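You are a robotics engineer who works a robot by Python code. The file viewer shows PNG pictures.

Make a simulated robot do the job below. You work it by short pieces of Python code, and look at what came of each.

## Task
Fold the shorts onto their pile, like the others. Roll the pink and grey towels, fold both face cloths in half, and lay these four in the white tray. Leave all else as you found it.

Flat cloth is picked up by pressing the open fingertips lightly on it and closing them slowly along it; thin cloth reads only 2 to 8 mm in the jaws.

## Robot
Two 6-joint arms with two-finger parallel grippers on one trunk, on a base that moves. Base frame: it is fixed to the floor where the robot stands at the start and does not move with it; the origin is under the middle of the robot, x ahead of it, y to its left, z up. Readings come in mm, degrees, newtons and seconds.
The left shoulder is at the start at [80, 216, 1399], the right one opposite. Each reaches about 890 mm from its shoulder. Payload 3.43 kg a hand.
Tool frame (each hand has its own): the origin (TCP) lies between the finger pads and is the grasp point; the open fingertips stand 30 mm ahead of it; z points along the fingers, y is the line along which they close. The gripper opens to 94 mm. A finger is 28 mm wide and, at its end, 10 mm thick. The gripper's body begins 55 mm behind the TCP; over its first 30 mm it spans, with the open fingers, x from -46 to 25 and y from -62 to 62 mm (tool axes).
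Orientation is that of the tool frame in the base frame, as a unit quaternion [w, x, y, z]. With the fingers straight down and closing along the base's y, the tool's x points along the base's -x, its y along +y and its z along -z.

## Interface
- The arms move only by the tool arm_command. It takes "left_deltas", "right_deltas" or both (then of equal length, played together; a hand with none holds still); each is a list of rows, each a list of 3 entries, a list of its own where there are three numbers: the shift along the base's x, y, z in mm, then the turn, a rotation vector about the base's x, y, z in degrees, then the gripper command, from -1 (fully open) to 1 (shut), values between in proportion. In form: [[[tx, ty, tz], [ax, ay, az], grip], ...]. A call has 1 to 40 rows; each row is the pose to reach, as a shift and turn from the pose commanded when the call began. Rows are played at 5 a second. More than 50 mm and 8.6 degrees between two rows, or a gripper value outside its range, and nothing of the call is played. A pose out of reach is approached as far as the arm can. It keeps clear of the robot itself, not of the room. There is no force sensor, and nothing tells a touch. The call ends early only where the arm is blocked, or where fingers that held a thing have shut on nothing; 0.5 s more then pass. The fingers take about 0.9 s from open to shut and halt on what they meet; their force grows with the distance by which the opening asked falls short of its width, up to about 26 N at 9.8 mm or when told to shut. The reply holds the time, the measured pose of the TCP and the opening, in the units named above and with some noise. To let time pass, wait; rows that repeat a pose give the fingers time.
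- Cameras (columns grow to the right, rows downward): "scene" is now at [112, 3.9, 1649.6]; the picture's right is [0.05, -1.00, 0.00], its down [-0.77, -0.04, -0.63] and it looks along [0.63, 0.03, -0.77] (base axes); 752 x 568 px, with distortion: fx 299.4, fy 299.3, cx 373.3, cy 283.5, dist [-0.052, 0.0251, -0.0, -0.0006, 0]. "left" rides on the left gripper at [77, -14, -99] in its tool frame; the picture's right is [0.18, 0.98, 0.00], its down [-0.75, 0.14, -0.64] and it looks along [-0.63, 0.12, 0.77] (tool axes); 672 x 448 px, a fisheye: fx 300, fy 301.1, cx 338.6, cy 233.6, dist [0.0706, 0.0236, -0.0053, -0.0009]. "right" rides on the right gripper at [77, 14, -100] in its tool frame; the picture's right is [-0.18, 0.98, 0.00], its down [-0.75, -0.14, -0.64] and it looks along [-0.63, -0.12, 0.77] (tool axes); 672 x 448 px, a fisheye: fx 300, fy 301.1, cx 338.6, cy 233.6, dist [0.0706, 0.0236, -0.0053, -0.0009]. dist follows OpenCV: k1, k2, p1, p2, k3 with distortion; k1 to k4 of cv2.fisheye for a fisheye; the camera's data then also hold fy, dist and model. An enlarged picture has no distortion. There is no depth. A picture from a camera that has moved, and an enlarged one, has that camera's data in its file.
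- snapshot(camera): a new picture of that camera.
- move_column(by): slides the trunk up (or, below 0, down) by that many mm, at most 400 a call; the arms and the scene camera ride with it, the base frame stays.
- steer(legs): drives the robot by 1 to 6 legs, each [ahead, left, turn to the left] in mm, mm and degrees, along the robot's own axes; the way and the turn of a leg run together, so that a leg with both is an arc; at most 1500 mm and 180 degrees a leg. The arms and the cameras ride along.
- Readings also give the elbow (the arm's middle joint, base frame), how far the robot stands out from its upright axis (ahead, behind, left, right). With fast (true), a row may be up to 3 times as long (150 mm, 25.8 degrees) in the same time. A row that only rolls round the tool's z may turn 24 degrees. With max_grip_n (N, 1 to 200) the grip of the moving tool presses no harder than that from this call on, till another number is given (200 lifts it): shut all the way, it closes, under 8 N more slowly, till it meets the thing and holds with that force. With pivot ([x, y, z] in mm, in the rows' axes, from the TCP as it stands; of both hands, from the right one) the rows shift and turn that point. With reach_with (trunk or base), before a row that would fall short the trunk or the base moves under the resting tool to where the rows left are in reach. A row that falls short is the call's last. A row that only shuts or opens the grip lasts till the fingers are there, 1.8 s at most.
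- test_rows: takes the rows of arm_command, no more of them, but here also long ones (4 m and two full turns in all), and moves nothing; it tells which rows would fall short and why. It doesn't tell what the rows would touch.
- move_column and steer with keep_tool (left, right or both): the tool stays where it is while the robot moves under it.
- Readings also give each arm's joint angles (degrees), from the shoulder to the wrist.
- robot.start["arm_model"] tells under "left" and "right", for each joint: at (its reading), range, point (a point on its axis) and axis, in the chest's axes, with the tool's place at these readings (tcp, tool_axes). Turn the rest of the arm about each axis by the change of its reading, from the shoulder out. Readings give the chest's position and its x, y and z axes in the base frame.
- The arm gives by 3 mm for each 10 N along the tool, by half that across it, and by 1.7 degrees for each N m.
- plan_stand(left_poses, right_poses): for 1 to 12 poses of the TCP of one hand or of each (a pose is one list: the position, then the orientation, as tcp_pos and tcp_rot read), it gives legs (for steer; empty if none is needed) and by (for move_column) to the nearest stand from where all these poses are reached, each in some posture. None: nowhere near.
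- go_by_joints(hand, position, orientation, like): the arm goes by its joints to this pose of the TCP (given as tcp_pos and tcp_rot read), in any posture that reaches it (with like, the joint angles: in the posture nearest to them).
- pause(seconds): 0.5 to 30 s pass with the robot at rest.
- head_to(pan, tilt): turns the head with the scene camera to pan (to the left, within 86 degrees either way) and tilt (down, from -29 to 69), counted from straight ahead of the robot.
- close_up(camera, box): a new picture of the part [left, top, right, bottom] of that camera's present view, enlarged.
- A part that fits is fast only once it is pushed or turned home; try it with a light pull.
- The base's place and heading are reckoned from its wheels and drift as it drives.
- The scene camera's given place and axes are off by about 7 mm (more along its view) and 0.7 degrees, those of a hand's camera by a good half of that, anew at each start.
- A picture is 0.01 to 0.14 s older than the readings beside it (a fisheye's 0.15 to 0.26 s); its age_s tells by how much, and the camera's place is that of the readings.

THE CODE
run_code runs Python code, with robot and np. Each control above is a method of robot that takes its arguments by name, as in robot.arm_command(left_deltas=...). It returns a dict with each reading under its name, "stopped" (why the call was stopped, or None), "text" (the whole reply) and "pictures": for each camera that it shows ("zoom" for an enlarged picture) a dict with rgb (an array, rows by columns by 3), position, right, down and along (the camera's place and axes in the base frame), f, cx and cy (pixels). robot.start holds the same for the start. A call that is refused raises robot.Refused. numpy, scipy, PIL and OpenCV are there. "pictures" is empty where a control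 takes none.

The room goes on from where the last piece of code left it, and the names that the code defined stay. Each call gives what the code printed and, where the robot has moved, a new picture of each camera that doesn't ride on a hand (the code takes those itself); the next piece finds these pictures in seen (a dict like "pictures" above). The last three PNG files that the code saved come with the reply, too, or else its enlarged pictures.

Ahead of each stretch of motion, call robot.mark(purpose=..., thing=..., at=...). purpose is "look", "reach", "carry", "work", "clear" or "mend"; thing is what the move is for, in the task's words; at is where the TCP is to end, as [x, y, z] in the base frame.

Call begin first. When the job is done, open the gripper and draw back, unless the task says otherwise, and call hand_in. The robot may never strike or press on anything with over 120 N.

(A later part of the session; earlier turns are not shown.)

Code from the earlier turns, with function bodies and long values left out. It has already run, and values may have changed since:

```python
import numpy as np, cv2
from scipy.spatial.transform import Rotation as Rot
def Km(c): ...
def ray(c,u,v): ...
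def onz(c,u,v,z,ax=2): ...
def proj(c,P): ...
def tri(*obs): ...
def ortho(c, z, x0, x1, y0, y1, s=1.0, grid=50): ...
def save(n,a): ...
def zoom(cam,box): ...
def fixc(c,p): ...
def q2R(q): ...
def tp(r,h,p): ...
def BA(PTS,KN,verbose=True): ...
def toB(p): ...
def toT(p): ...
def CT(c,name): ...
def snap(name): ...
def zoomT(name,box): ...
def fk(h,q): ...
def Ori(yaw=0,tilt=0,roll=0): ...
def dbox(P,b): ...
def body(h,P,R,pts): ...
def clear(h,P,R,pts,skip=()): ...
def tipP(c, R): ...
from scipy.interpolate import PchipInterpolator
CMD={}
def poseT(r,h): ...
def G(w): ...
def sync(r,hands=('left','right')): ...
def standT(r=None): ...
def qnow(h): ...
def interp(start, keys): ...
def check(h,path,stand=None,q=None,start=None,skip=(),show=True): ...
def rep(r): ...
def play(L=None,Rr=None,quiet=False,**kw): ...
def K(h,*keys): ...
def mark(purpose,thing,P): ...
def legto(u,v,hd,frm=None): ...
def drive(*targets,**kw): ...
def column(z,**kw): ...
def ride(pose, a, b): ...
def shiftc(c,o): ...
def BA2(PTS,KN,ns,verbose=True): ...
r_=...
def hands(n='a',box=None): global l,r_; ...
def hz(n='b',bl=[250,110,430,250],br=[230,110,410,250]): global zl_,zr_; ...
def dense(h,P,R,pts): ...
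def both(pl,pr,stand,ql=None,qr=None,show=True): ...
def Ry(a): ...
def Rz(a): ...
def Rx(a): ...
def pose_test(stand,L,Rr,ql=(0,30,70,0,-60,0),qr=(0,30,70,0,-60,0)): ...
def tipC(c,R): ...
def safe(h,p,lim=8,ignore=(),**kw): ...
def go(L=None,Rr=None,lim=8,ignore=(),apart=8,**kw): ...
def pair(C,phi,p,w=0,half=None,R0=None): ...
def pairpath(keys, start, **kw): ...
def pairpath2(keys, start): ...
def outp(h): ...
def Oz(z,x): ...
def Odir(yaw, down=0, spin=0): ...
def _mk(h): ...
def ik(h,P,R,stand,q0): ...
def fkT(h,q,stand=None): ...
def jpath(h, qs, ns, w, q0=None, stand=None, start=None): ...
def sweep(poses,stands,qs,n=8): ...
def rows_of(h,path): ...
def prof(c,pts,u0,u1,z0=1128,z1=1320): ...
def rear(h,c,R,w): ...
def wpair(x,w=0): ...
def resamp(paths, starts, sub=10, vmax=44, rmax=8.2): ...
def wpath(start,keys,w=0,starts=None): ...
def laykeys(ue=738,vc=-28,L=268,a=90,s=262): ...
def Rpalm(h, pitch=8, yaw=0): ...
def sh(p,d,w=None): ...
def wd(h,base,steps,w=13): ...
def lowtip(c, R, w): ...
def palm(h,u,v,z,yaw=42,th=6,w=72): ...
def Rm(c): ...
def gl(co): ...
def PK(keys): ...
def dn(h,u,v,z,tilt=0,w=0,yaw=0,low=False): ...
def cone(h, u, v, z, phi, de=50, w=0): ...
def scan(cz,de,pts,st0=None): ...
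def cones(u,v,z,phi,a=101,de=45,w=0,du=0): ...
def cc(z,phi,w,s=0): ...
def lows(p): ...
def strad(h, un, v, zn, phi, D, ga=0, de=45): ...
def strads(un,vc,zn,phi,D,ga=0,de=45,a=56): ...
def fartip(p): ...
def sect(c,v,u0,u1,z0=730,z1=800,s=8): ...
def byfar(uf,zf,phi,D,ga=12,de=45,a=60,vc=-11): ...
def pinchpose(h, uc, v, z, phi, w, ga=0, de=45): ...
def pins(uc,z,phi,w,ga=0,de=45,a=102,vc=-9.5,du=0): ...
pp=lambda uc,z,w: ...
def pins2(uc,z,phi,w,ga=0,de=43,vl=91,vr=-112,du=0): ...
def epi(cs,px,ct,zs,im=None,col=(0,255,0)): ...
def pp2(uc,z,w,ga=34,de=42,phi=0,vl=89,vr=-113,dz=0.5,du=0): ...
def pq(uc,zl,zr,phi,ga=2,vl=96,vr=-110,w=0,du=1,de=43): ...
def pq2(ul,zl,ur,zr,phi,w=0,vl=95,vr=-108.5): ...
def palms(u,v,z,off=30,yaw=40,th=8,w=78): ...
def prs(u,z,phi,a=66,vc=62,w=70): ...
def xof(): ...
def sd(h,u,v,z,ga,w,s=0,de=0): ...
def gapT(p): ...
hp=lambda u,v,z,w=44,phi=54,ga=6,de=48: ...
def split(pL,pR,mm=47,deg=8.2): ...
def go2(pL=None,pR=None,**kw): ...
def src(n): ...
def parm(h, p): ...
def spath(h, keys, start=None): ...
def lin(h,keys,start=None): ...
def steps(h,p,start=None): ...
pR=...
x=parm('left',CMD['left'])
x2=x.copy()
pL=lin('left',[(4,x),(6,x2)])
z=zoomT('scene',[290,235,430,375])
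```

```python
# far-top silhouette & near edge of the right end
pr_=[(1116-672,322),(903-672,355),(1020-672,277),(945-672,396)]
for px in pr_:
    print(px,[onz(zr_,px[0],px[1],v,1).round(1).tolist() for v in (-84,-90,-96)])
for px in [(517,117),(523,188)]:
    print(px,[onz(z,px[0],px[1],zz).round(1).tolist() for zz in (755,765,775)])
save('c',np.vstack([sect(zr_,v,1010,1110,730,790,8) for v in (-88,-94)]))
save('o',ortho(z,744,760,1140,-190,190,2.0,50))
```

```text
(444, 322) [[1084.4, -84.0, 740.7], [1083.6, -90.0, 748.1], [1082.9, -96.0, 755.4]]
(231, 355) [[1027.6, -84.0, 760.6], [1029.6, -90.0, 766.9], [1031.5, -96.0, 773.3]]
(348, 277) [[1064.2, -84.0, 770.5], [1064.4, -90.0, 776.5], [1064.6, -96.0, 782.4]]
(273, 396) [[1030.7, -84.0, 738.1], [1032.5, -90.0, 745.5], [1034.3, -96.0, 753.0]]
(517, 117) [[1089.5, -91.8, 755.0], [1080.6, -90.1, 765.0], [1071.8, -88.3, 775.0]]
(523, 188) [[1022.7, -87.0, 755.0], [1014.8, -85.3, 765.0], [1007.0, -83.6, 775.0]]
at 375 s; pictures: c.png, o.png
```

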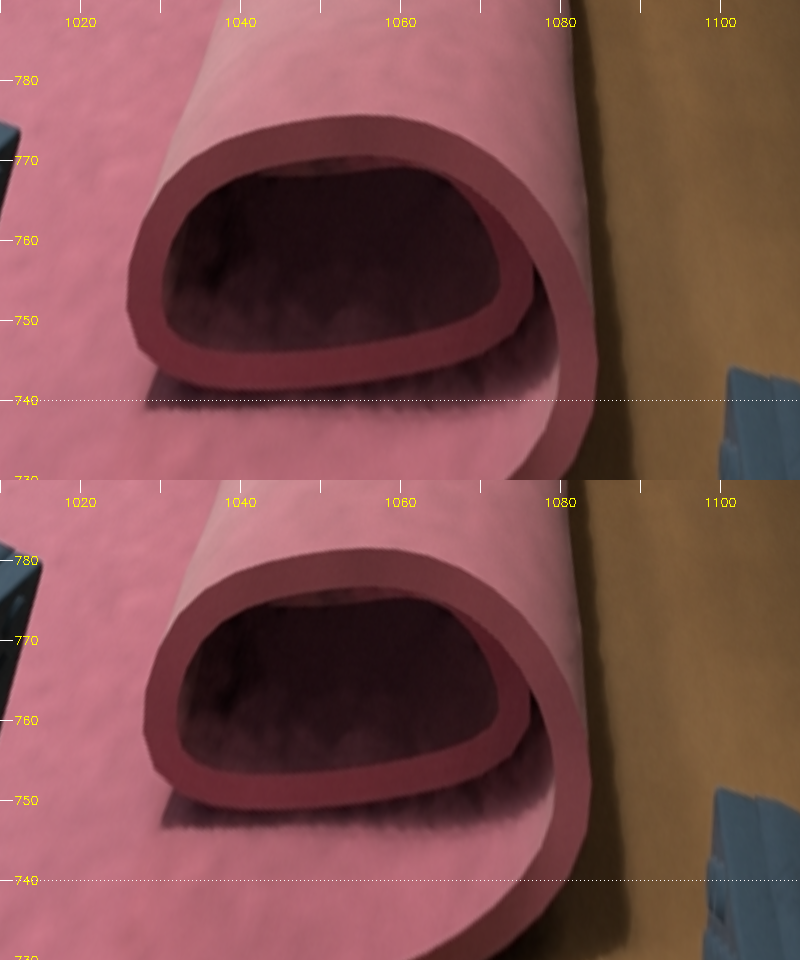

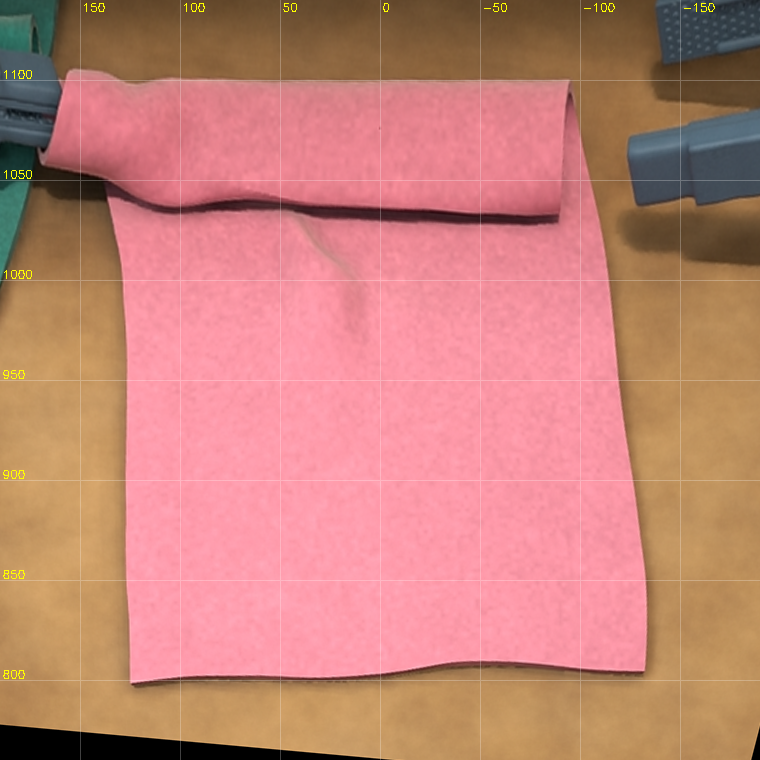

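```python
for z_,de,ga in ((773,20,4),(840,8,3),(840,5,2)):
    for h,v in (('left',120),('right',-115)):
        for s in (-78,250):
            p=sd(h,1052,v,z_,ga,0,s,de); q0=qnow(h).copy(); q0[-1]=-159+(249-s)
            r=ik(h,p[0],p[1],standT(),q0); print(z_,de,h,s,np.round(r[0]),round(r[1],1),lows(p))
pR=lin('right',[(3,[1055,-116,786,6.5,40,-50,21.5]),(2,[1053,-104,782,4,23,-78,20]),(1,[1052.5,-96,779.5,4,23,-78,20])])
print(steps('right',pR),[lows(p).min() for p in pR])
mark('reach','pink towel',pR[-1][0])
go(None,pR,lim=0,fast=True)
hz('b',[230,80,430,260],[230,80,430,260])
z=zoomT('scene',[340,235,480,340]); save('z',z['rgb'])
```

```text
773 20 left -78 [ 10.  40.  46.  70. -94. 163.] 0.0 [761.3 763.3 751.3 832.2]
773 20 left 250 [  10.   40.   46.   70.  -94. -165.] 0.0 [760.  762.1 749.  792.4]
773 20 right -78 [ 14.  45.  38.  69. -97. 158.] 0.0 [761.3 763.3 751.3 832.2]
773 20 right 250 [  14.   45.   38.   69.  -97. -170.] 0.0 [760.  762.1 749.  792.4]
840 8 left -78 [ 11.  41.  48.  82. -97. 166.] 0.0 [827.6 825.4 798.3 873.8]
840 8 left 250 [  11.   41.   48.   82.  -97. -162.] 0.0 [826.3 824.1 795.9 831.9]
840 8 right -78 [  15.   45.   40.   81. -102.  162.] 0.0 [827.6 825.4 798.3 873.8]
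840 8 right 250 [  15.   45.   40.   81. -102. -166.] 0.0 [826.3 824.1 795.9 831.9]
840 5 left -78 [ 11.  43.  43.  84. -98. 163.] 0.0 [827.6 824.2 793.6 867.2]
840 5 left 250 [  11.   43.   43.   84.  -98. -165.] 0.0 [826.2 822.9 791.1 825. ]
840 5 right -78 [  15.   48.   33.   83. -103.  158.] 0.0 [827.6 824.2 793.6 867.2]
840 5 right 250 [  15.   48.   33.   83. -103. -170.] 0.0 [826.2 822.9 791.1 825. ]
[(3, np.float64(14.4)), (3, np.float64(14.4)), (3, np.float64(14.4)), (6, np.float64(13.6)), (6, np.float64(13.6)), (8, np.float64(0.0))] [np.float64(761.5), np.float64(757.4), np.float64(756.8), np.float64(757.0), np.float64(759.7), np.float64(757.2)]
right 6 rows step 8 14.4 short [] 
  q end [ 13.  43.  43.  69. -97. 161.] min [ 13.  40.  42.  67. -97. 108.] max [ 15.  43.  50.  69. -97. 161.] dq 14.0 
  near [((3, 3), ('body', 'table'))]
  arms apart (238, 5)
left [1056.7  181.6  786.5] err [-1.9 -0.   0.7] rot 0.4 w 2.8 q [  13.   39.   50.   69.  -93. -162.]
right [1048.9 -124.7  790.2] err [-1.6 -0.6  0.4] rot 0.3 w 23.2 q [ 13.  42.  44.  69. -97. 161.]
stand [ 385.9   30.1   -0.3 1161.1] t 376.8 stopped None
at 377 s; pictures: scene, b.png, z.png
```

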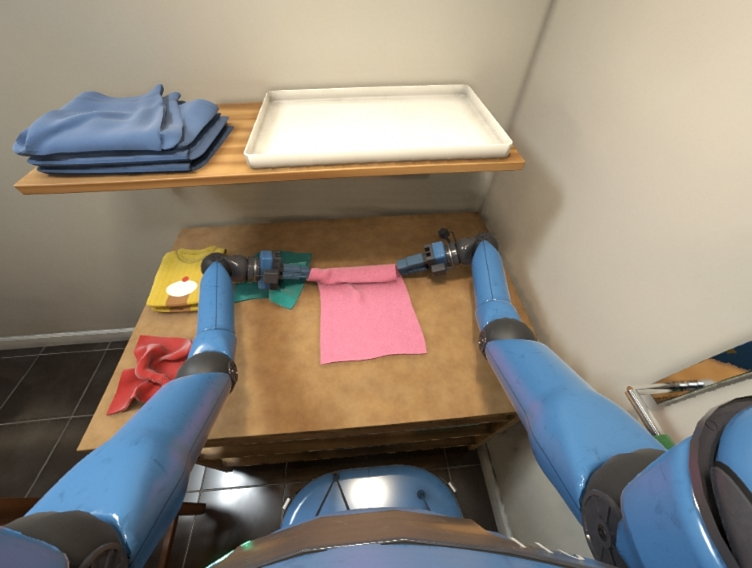

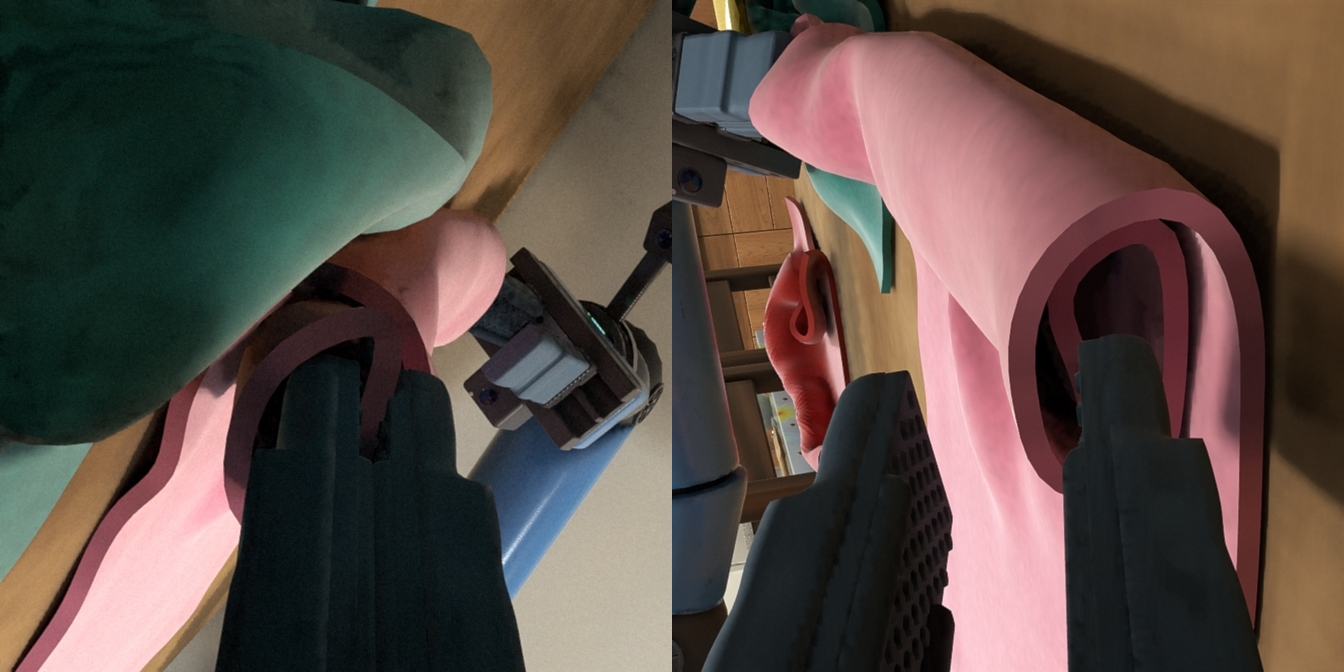

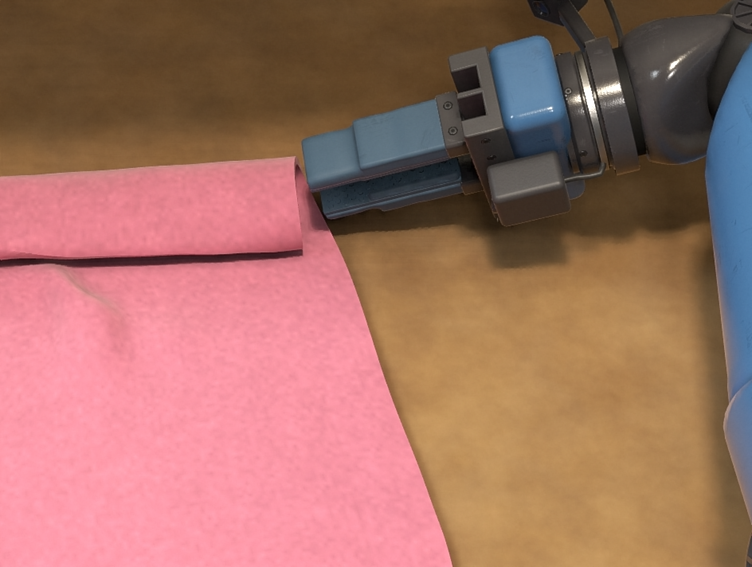

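```python
save('c',np.vstack([np.hstack([sect(c,v,1010,1100,730,795,8) for c in (r_,zr_)]) for v in (-90,-82)]))
P,R,w=CMD['right']
for s_ in (-1,1):
    for x_ in (-12.5,12.5):
        print([ (P+R@np.array([x_,s_*(w/2+y),30])).round(1).tolist() for y in (0,10)])
```

```text
[[1038.1, -92.0, 787.6], [1036.3, -88.5, 796.8]]
[[1062.6, -92.0, 792.5], [1060.8, -88.5, 801.7]]
[[1042.4, -100.0, 766.5], [1044.2, -103.5, 757.3]]
[[1066.9, -100.0, 771.4], [1068.7, -103.5, 762.2]]
at 377 s; pictures: c.png
```

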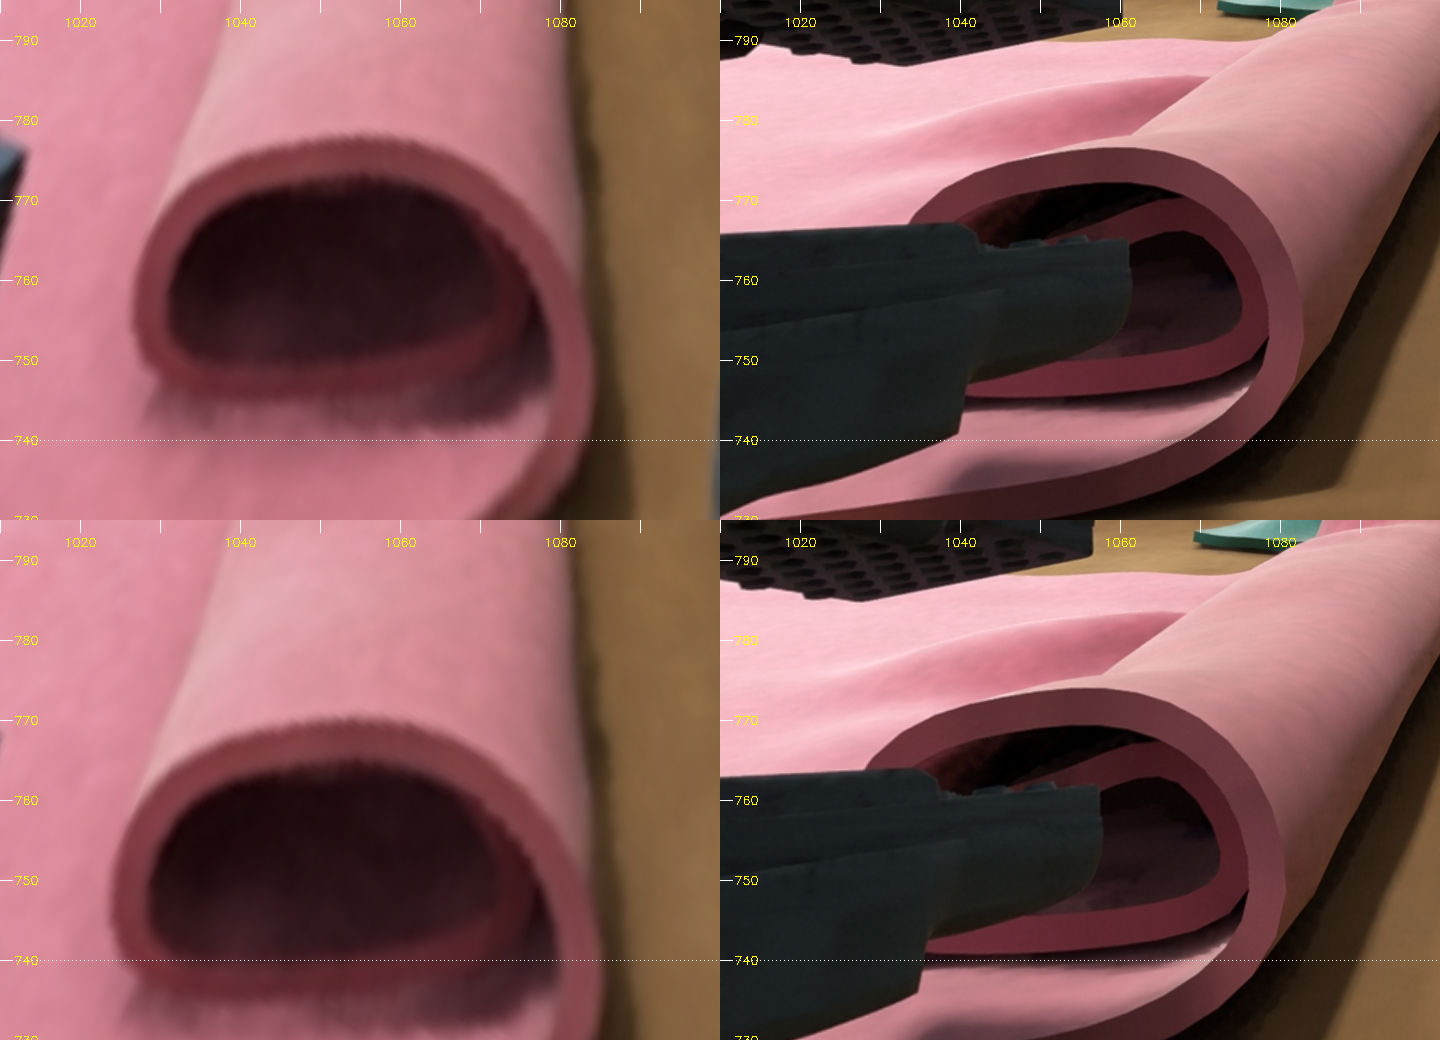

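```python
b=CMD['right']
pR=[sh(b,[0.5,9,-5.5]),sh(b,[1,15,-7.2]),sh(b,[1,18,-9]),sh(b,[1,22,-9.2]),sh(b,[1,27,-9.2])]
print([lows(p) for p in pR])
mark('reach','pink towel',pR[-1][0])
go(None,pR,lim=-8)
hz('b',[230,80,430,260],[250,100,410,260])
```

```text
[array([751.7, 753.7, 752.3, 833.2]), array([750. , 752. , 750.6, 831.5]), array([748.2, 750.2, 748.8, 829.7]), array([748. , 750. , 748.6, 829.5]), array([748. , 750. , 748.6, 829.5])]
right 5 rows step 11 0 short [] 
  q end [ 10.  42.  43.  69. -94. 161.] min [ 10.  42.  42.  69. -96. 160.] max [ 12.  43.  43.  69. -94. 161.] dq 1.0 
  near [((-7, 3), ('body', 'table'))]
  arms apart (211, 4)
left [1056.7  181.6  786.6] err [-1.9 -0.   0.8] rot 0.4 w 2.8 q [  13.   39.   50.   69.  -93. -162.]
right [1050.3  -97.4  781. ] err [-1.3 -0.3  0.4] rot 0.4 w 23.2 q [ 10.  42.  43.  70. -94. 161.]
stand [ 385.8   30.    -0.3 1161.1] t 378.1 stopped None
at 378 s; pictures: scene, b.png
```

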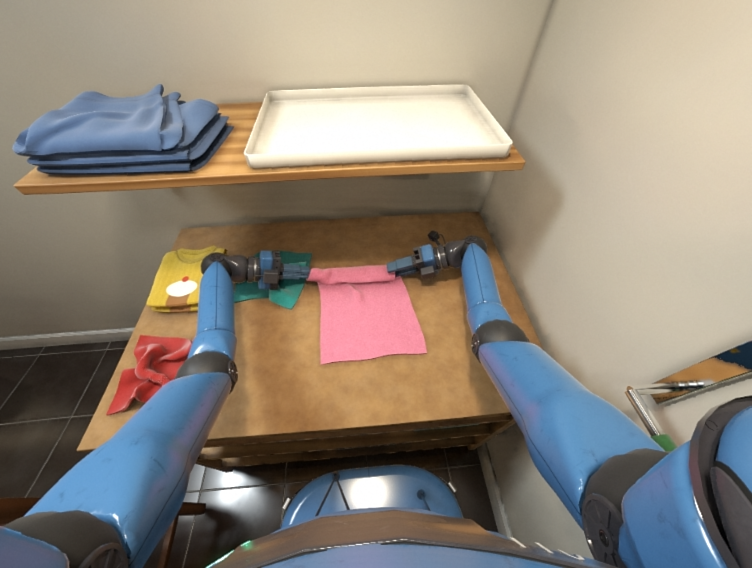

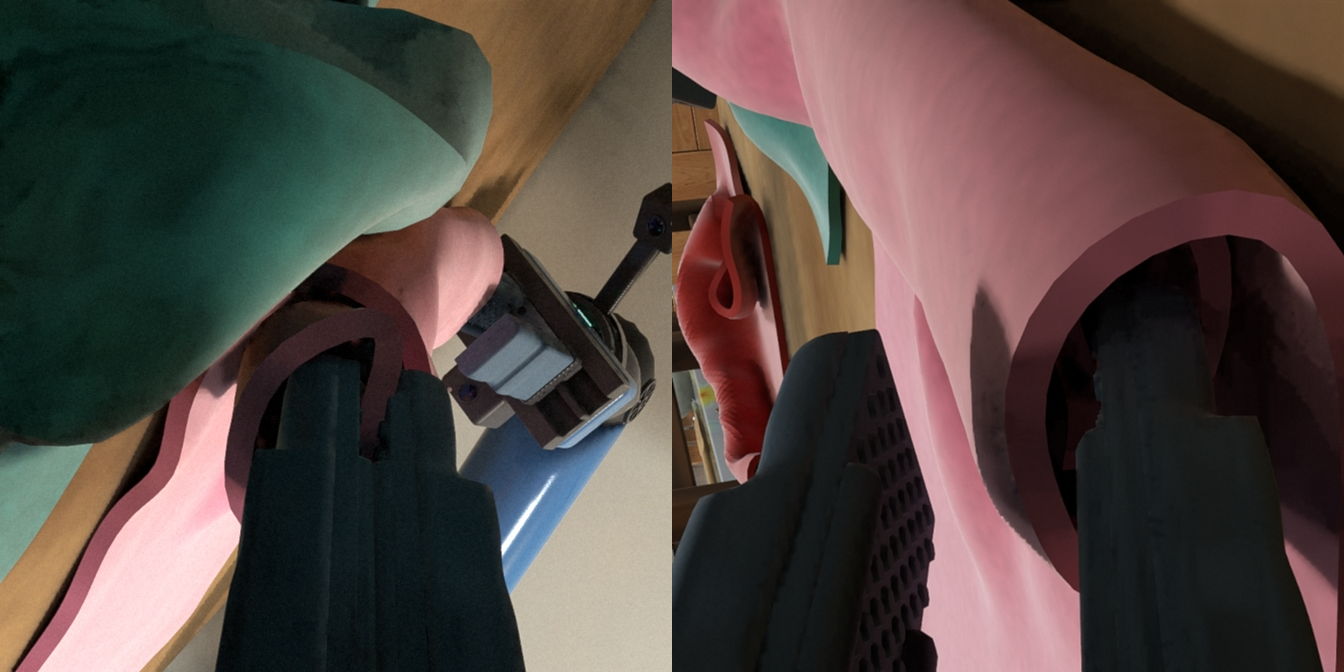

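```python
b=CMD['right']
pR=[sh(b,[0,0,0.5],12),sh(b,[0,0,1.5],0),sh(b,[0,0,1.5],0)]
go(None,pR,lim=-8)
hz('b',[230,80,430,260],[250,100,410,260])
z=zoomT('scene',[290,235,430,375]); save('z',z['rgb'])
```

```text
right 3 rows step 1 0 short [] 
  q end [ 10.  42.  43.  69. -94. 161.] min [ 10.  42.  43.  69. -94. 161.] max [ 10.  42.  43.  69. -94. 161.] dq 0.0 
  near [((-6, 0), ('body', 'table'))]
  arms apart (211, 0)
left [1056.6  181.7  786.7] err [-2.  -0.   0.9] rot 0.4 w 2.8 q [  13.   39.   50.   69.  -93. -162.]
right [1049.7  -97.6  782.5] err [-1.9 -0.4  0.4] rot 0.3 w 4.3 q [ 10.  41.  45.  70. -94. 162.]
stand [ 385.7   29.9   -0.3 1161.1] t 379.5 stopped None
at 380 s; pictures: scene, b.png, z.png
```

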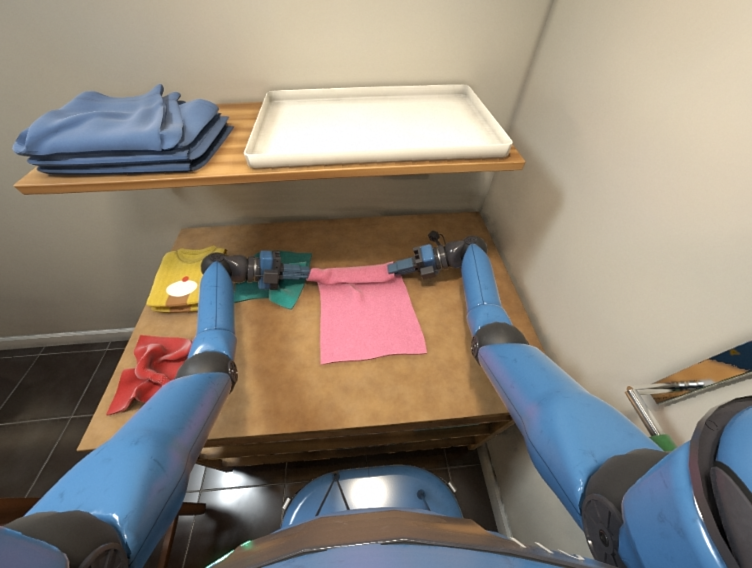

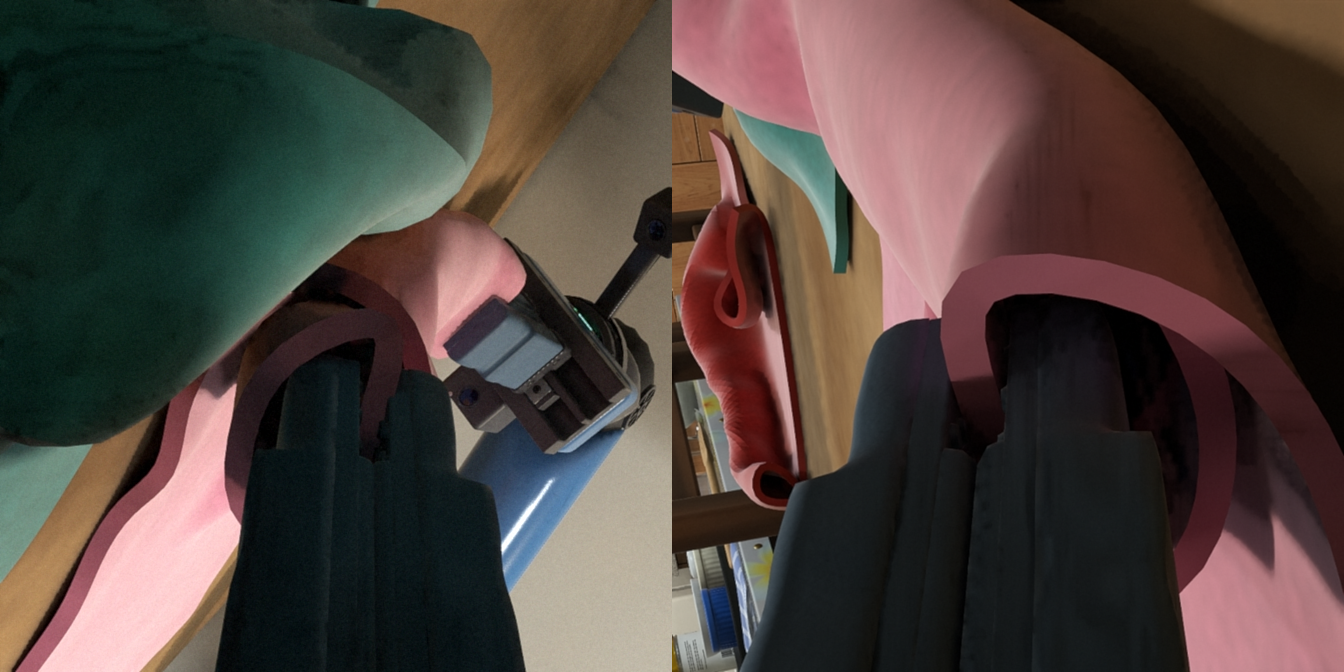

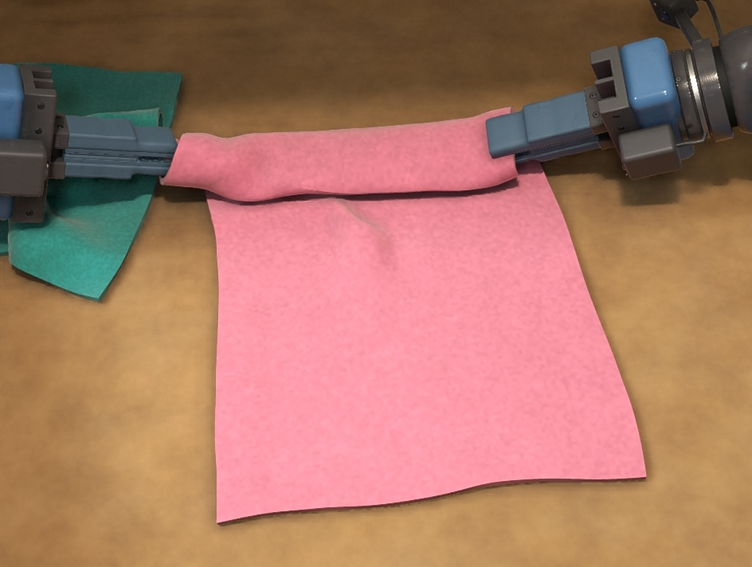

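```python
xl=parm('left',CMD['left']); xr=parm('right',CMD['right']); print(xl.round(1),xr.round(1))
def X(x,**k):
    x=np.array(x,float); idx=dict(u=0,v=1,z=2,ga=3,w=4,s=5,de=6)
    for a,b in k.items():
        if a[0]=='d' and a[1:] in idx: x[idx[a[1:]]]+=b
        else: x[idx[a]]=b
    return x
pL=lin('left',[(1,X(xl,w=15)),(1,X(xl,w=15,dv=1,dz=-1)),(4,X(xl,w=15,dv=16,dz=1))])
pR=lin('right',[(2,xr),(4,X(xr,dv=-26,dz=2,du=2))])
mark('work','pink towel',pR[-1][0])
go(pL,pR,lim=-8)
hz('b',[230,80,430,260],[250,100,410,260])
z=zoomT('scene',[290,235,430,375]); save('z',z['rgb'])
```

```text
[1063.  154.  775.    9.    0.  249.   21.] [1053.5  -69.   771.8    4.     0.   -78.    20. ]
left 6 rows step 4 0.0 short [] 
  q end [  14.   41.   47.   69.  -94. -163.] min [  13.   40.   47.   69.  -94. -163.] max [  14.   41.   49.   69.  -93. -162.] dq 0.0 
  near [((2, 1), ('body', 'table'))]
right 6 rows step 7 0.0 short [] 
  q end [ 12.  44.  39.  69. -96. 159.] min [ 10.  42.  39.  69. -96. 159.] max [ 12.  44.  43.  69. -94. 161.] dq 1.0 
  near [((-5, 0), ('body', 'table'))]
  arms apart (211, 0)
left [1056.6  197.6  787.5] err [-2.  -0.   0.7] rot 0.3 w 14.9 q [  14.   40.   48.   69.  -94. -163.]
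right [1051.9 -123.7  784.9] err [-1.6 -0.6  0.8] rot 0.2 w 4.3 q [ 12.  43.  42.  69. -96. 160.]
stand [ 385.9   30.    -0.3 1161.1] t 381.7 stopped None
at 382 s; pictures: scene, b.png, z.png
```

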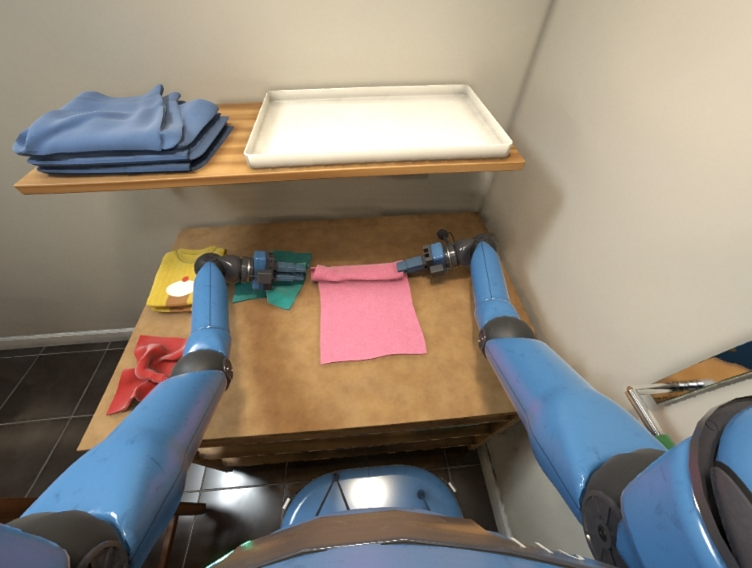

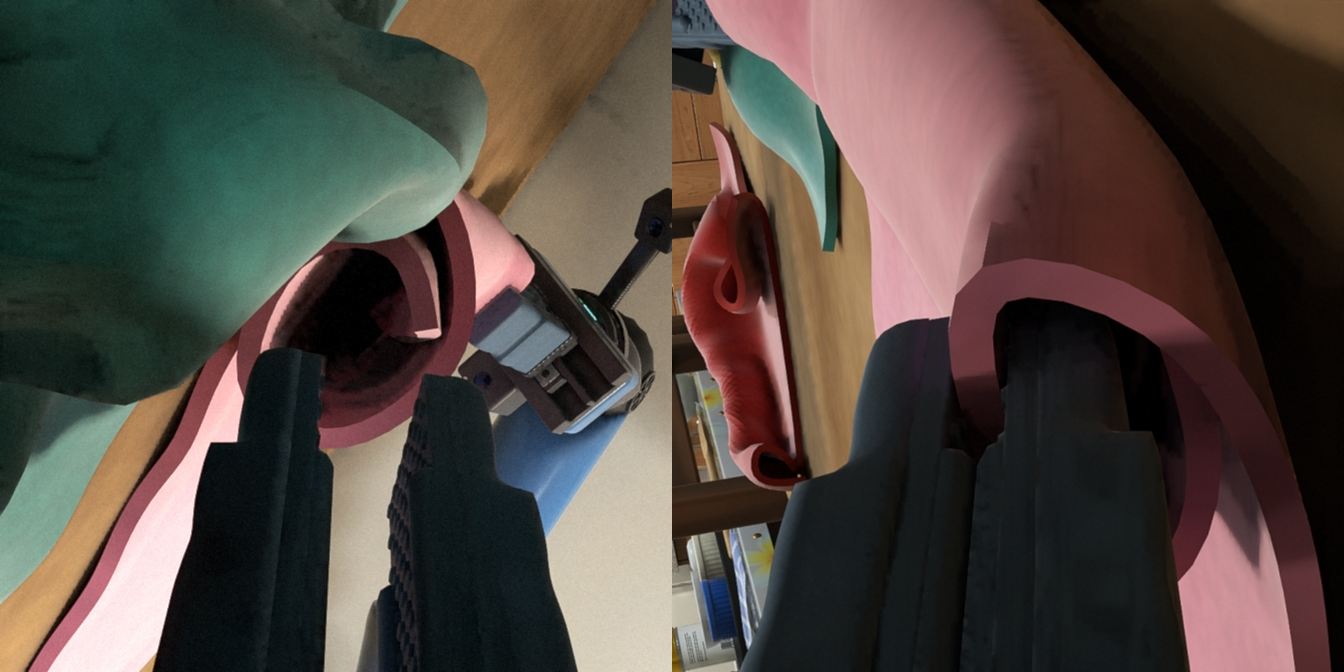

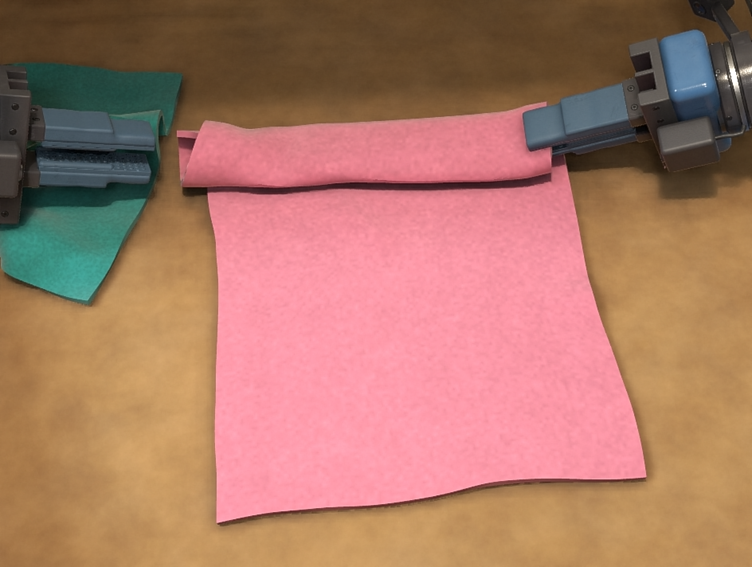

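```python
zl_old=zl_; z_old=z
xl=parm('left',CMD['left'])
pL=spath('left',[(2,[1063,172,822,7,20,243,22]),(3,[1062,174,842,6,24,182,22]),(5,[1061,174,825,5,24,66,21]),(5,[1060,170,796,4,24,-48,20]),(2,[1060,166,788,4,24,-78,20])])
print(steps('left',pL),[lows(p).min() for p in pL])
mark('reach','pink towel',pL[-1][0])
go(pL,None,lim=0,fast=True)
hz('b',[250,80,450,280],[250,100,410,260])
z=zoomT('scene',[290,235,430,375]); save('z',z['rgb'])
save('c',np.vstack([np.hstack([sect(c,v,1010,1110,730,795,7) for c in (zl_old,zl_)]) for v in (135,150)]))
```

```text
[(28, np.float64(1.9)), (18, np.float64(4.0)), (10, np.float64(13.1)), (7, np.float64(23.4)), (3, np.float64(24.2)), (1, np.float64(22.1)), (3, np.float64(23.1)), (4, np.float64(23.6)), (5, np.float64(23.6)), (5, np.float64(23.3)), (5, np.float64(23.7)), (6, np.float64(24.4)), (7, np.float64(23.9)), (6, np.float64(22.3)), (5, np.float64(19.4)), (5, np.float64(16.2)), (4, np.float64(13.8))] [np.float64(782.4), np.float64(800.0), np.float64(809.4), np.float64(819.5), np.float64(819.0), np.float64(822.0), np.float64(815.3), np.float64(810.5), np.float64(808.9), np.float64(801.3), np.float64(797.2), np.float64(796.0), np.float64(793.1), np.float64(780.7), np.float64(772.5), np.float64(767.8), np.float64(765.2)]
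left 17 rows step 28 24.4 short [] 
  q end [ 14.  45.  41.  69. -98. 160.] min [  14.   41.   41.   69. -101. -157.] max [ 15.  45.  56.  69. -97. 160.] dq 25.0 
  near [((10, 15), ('body', 'table'))]
  arms apart (250, 16)
left [1056.5  193.9  798.7] err [-1.6 -0.2  0.4] rot 0.3 w 24.8 q [ 14.  44.  42.  69. -98. 161.]
right [1051.9 -123.4  784.7] err [-1.7 -0.3  0.6] rot 0.3 w 4.3 q [ 12.  43.  42.  69. -96. 160.]
stand [ 386.    30.1   -0.3 1161.1] t 385.4 stopped None
at 386 s; pictures: scene, b.png, z.png, c.png
```

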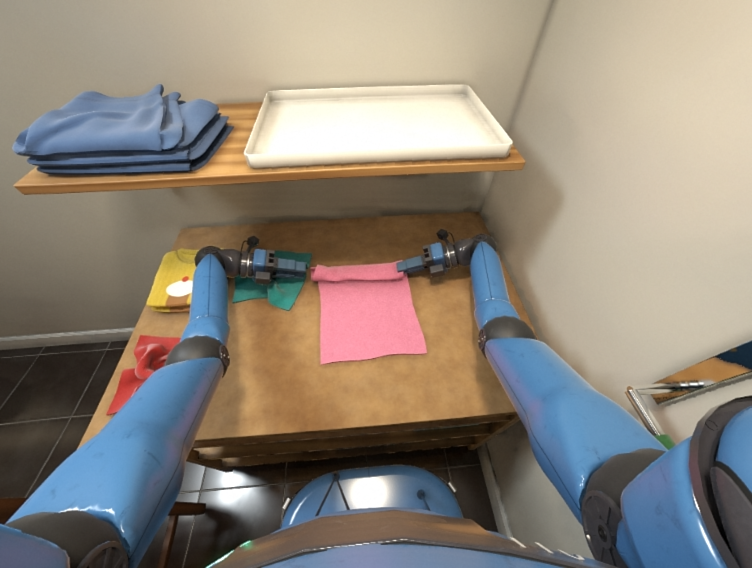

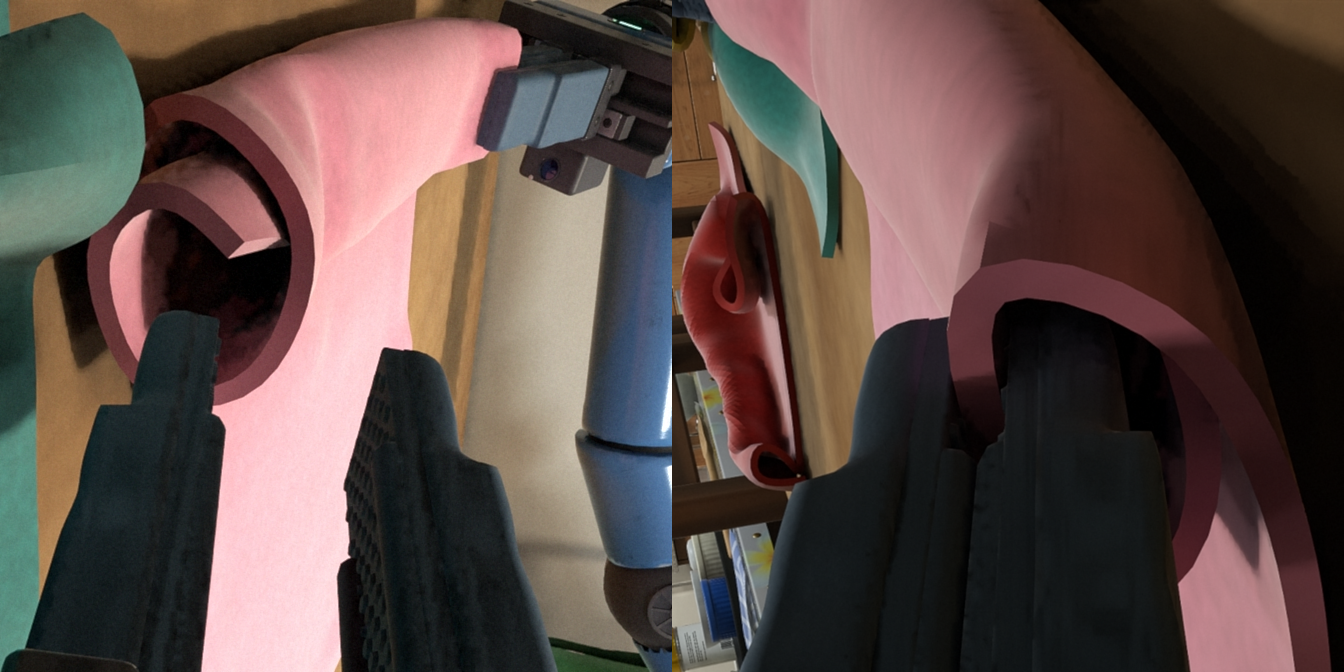

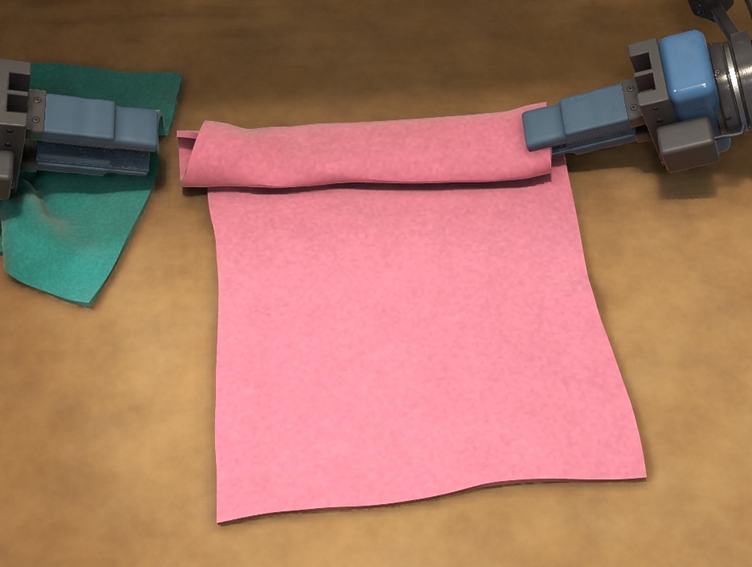

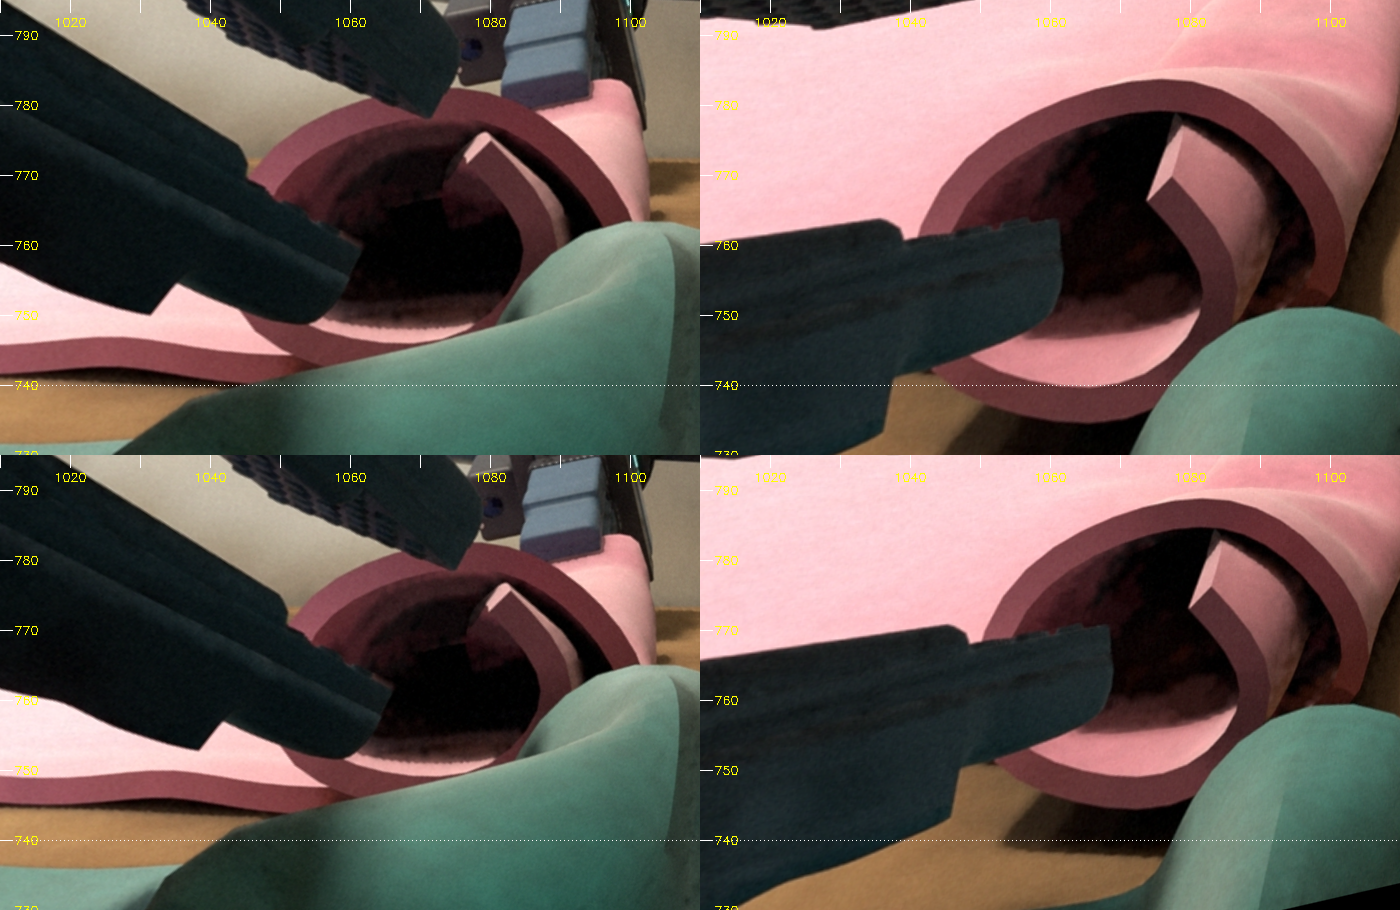

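```python
pL=spath('left',[(2,[1067,150,778,4,26,-78,20]),(2,[1068,130,775.5,4,26,-78,20]),(2,[1068,116,775,4,26,-78,20])])
pL+=[sh(pL[-1],[0,0,0.3],14),sh(pL[-1],[0,0,0.8],0),sh(pL[-1],[0,0,0.8],0)]
go(pL[:6],None,lim=-8)
hz('b',[250,80,450,280],[250,100,410,260])
```

```text
left 6 rows step 11 0 short [] 
  q end [  9.  45.  38.  70. -92. 160.] min [  9.  45.  35.  69. -96. 158.] max [ 13.  47.  38.  70. -92. 160.] dq 2.0 
  near [((-2, 4), ('body', 'table'))]
  arms apart (199, 5)
left [1064.2  144.   786.1] err [-1.9 -0.2  0.8] rot 0.4 w 24.8 q [  9.  44.  40.  70. -92. 160.]
right [1051.9 -123.5  784.8] err [-1.7 -0.4  0.7] rot 0.3 w 4.3 q [ 12.  43.  42.  69. -96. 160.]
stand [ 385.9   30.    -0.3 1161.1] t 387.2 stopped None
at 387 s; pictures: scene, b.png
```

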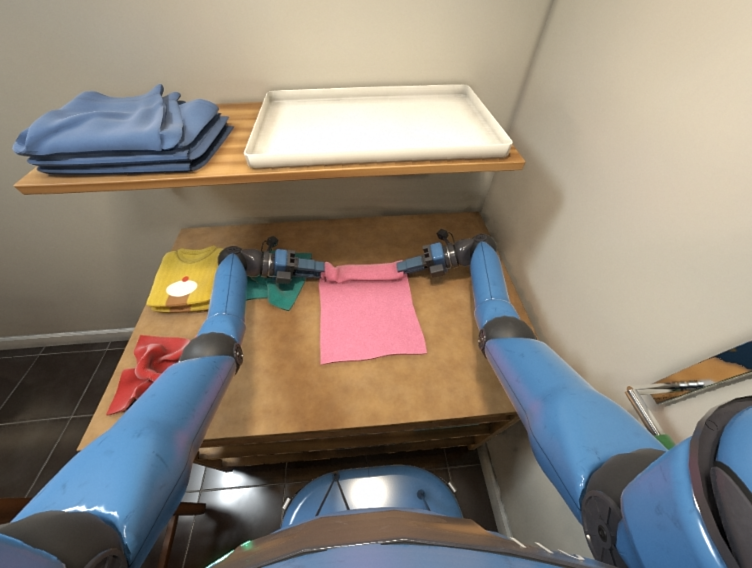

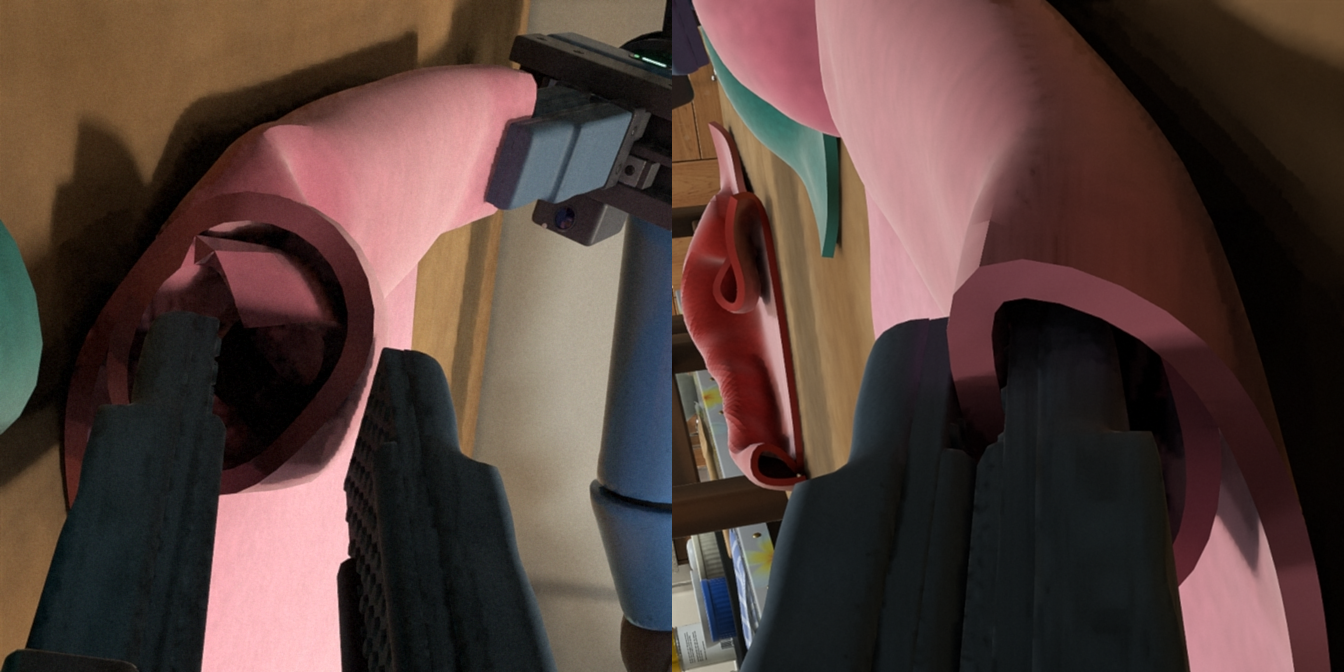

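```python
z=zoomT('scene',[295,240,375,300]); save('z',z['rgb'])
save('c',np.vstack([sect(zl_,v,1010,1110,730,800,7) for v in (110,122)]))
```

```text
at 387 s; pictures: z.png, c.png
```

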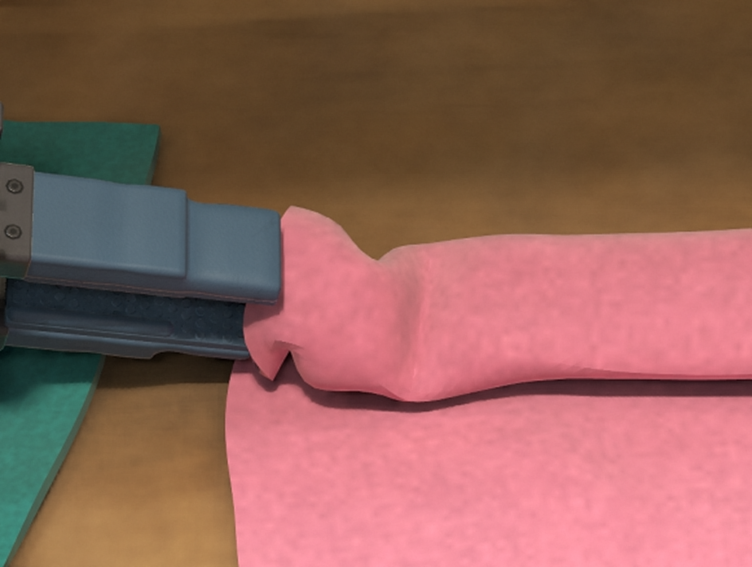

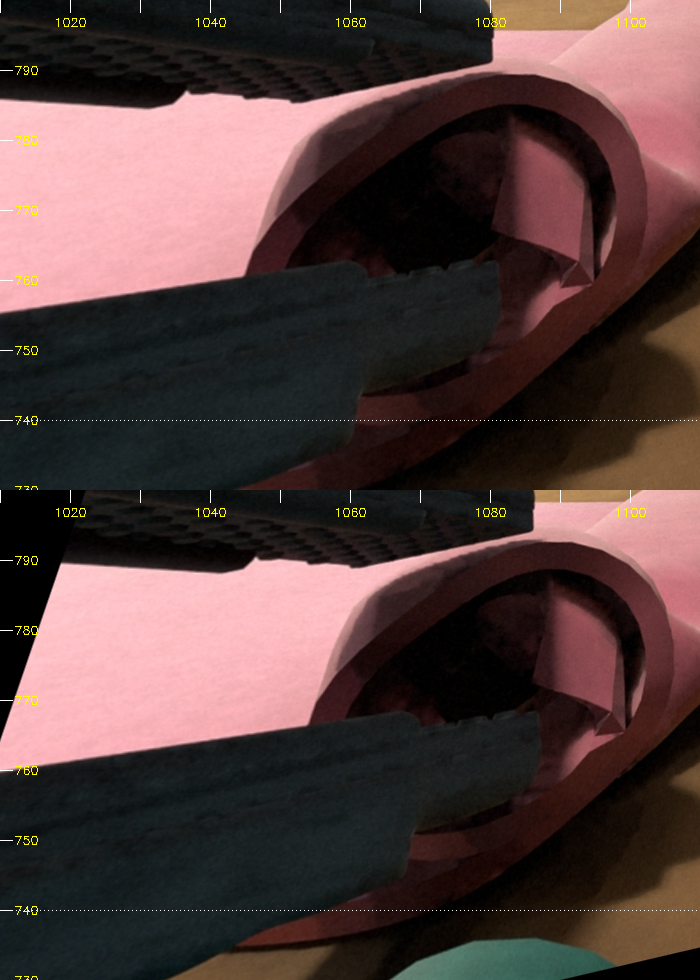

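```python
xl=parm('left',CMD['left'])
pL=spath('left',[(2,X(xl,dv=14,du=-2,dz=1.5,w=30)),(2,X(xl,dv=26,du=-6,dz=4,w=30))])
mark('mend','pink towel',pL[-1][0])
go(pL,None,lim=-8)
hz('b',[250,80,450,280],[250,100,410,260])
z=zoomT('scene',[295,240,375,300]); save('z',z['rgb'])
```

```text
left 4 rows step 7 0.0 short [] 
  q end [ 12.  44.  40.  69. -95. 160.] min [ 10.  44.  38.  69. -95. 159.] max [ 12.  45.  40.  69. -93. 160.] dq 1.0 
  near [((-1, 0), ('body', 'table'))]
  arms apart (207, 0)
left [1058.3  170.   790.3] err [-1.8 -0.1  1. ] rot 0.4 w 29.8 q [ 12.  44.  42.  70. -95. 160.]
right [1051.8 -123.4  784.8] err [-1.8 -0.3  0.7] rot 0.3 w 4.3 q [ 12.  43.  42.  69. -96. 160.]
stand [ 385.8   30.1   -0.3 1161.1] t 388.3 stopped None
at 388 s; pictures: scene, b.png, z.png
```

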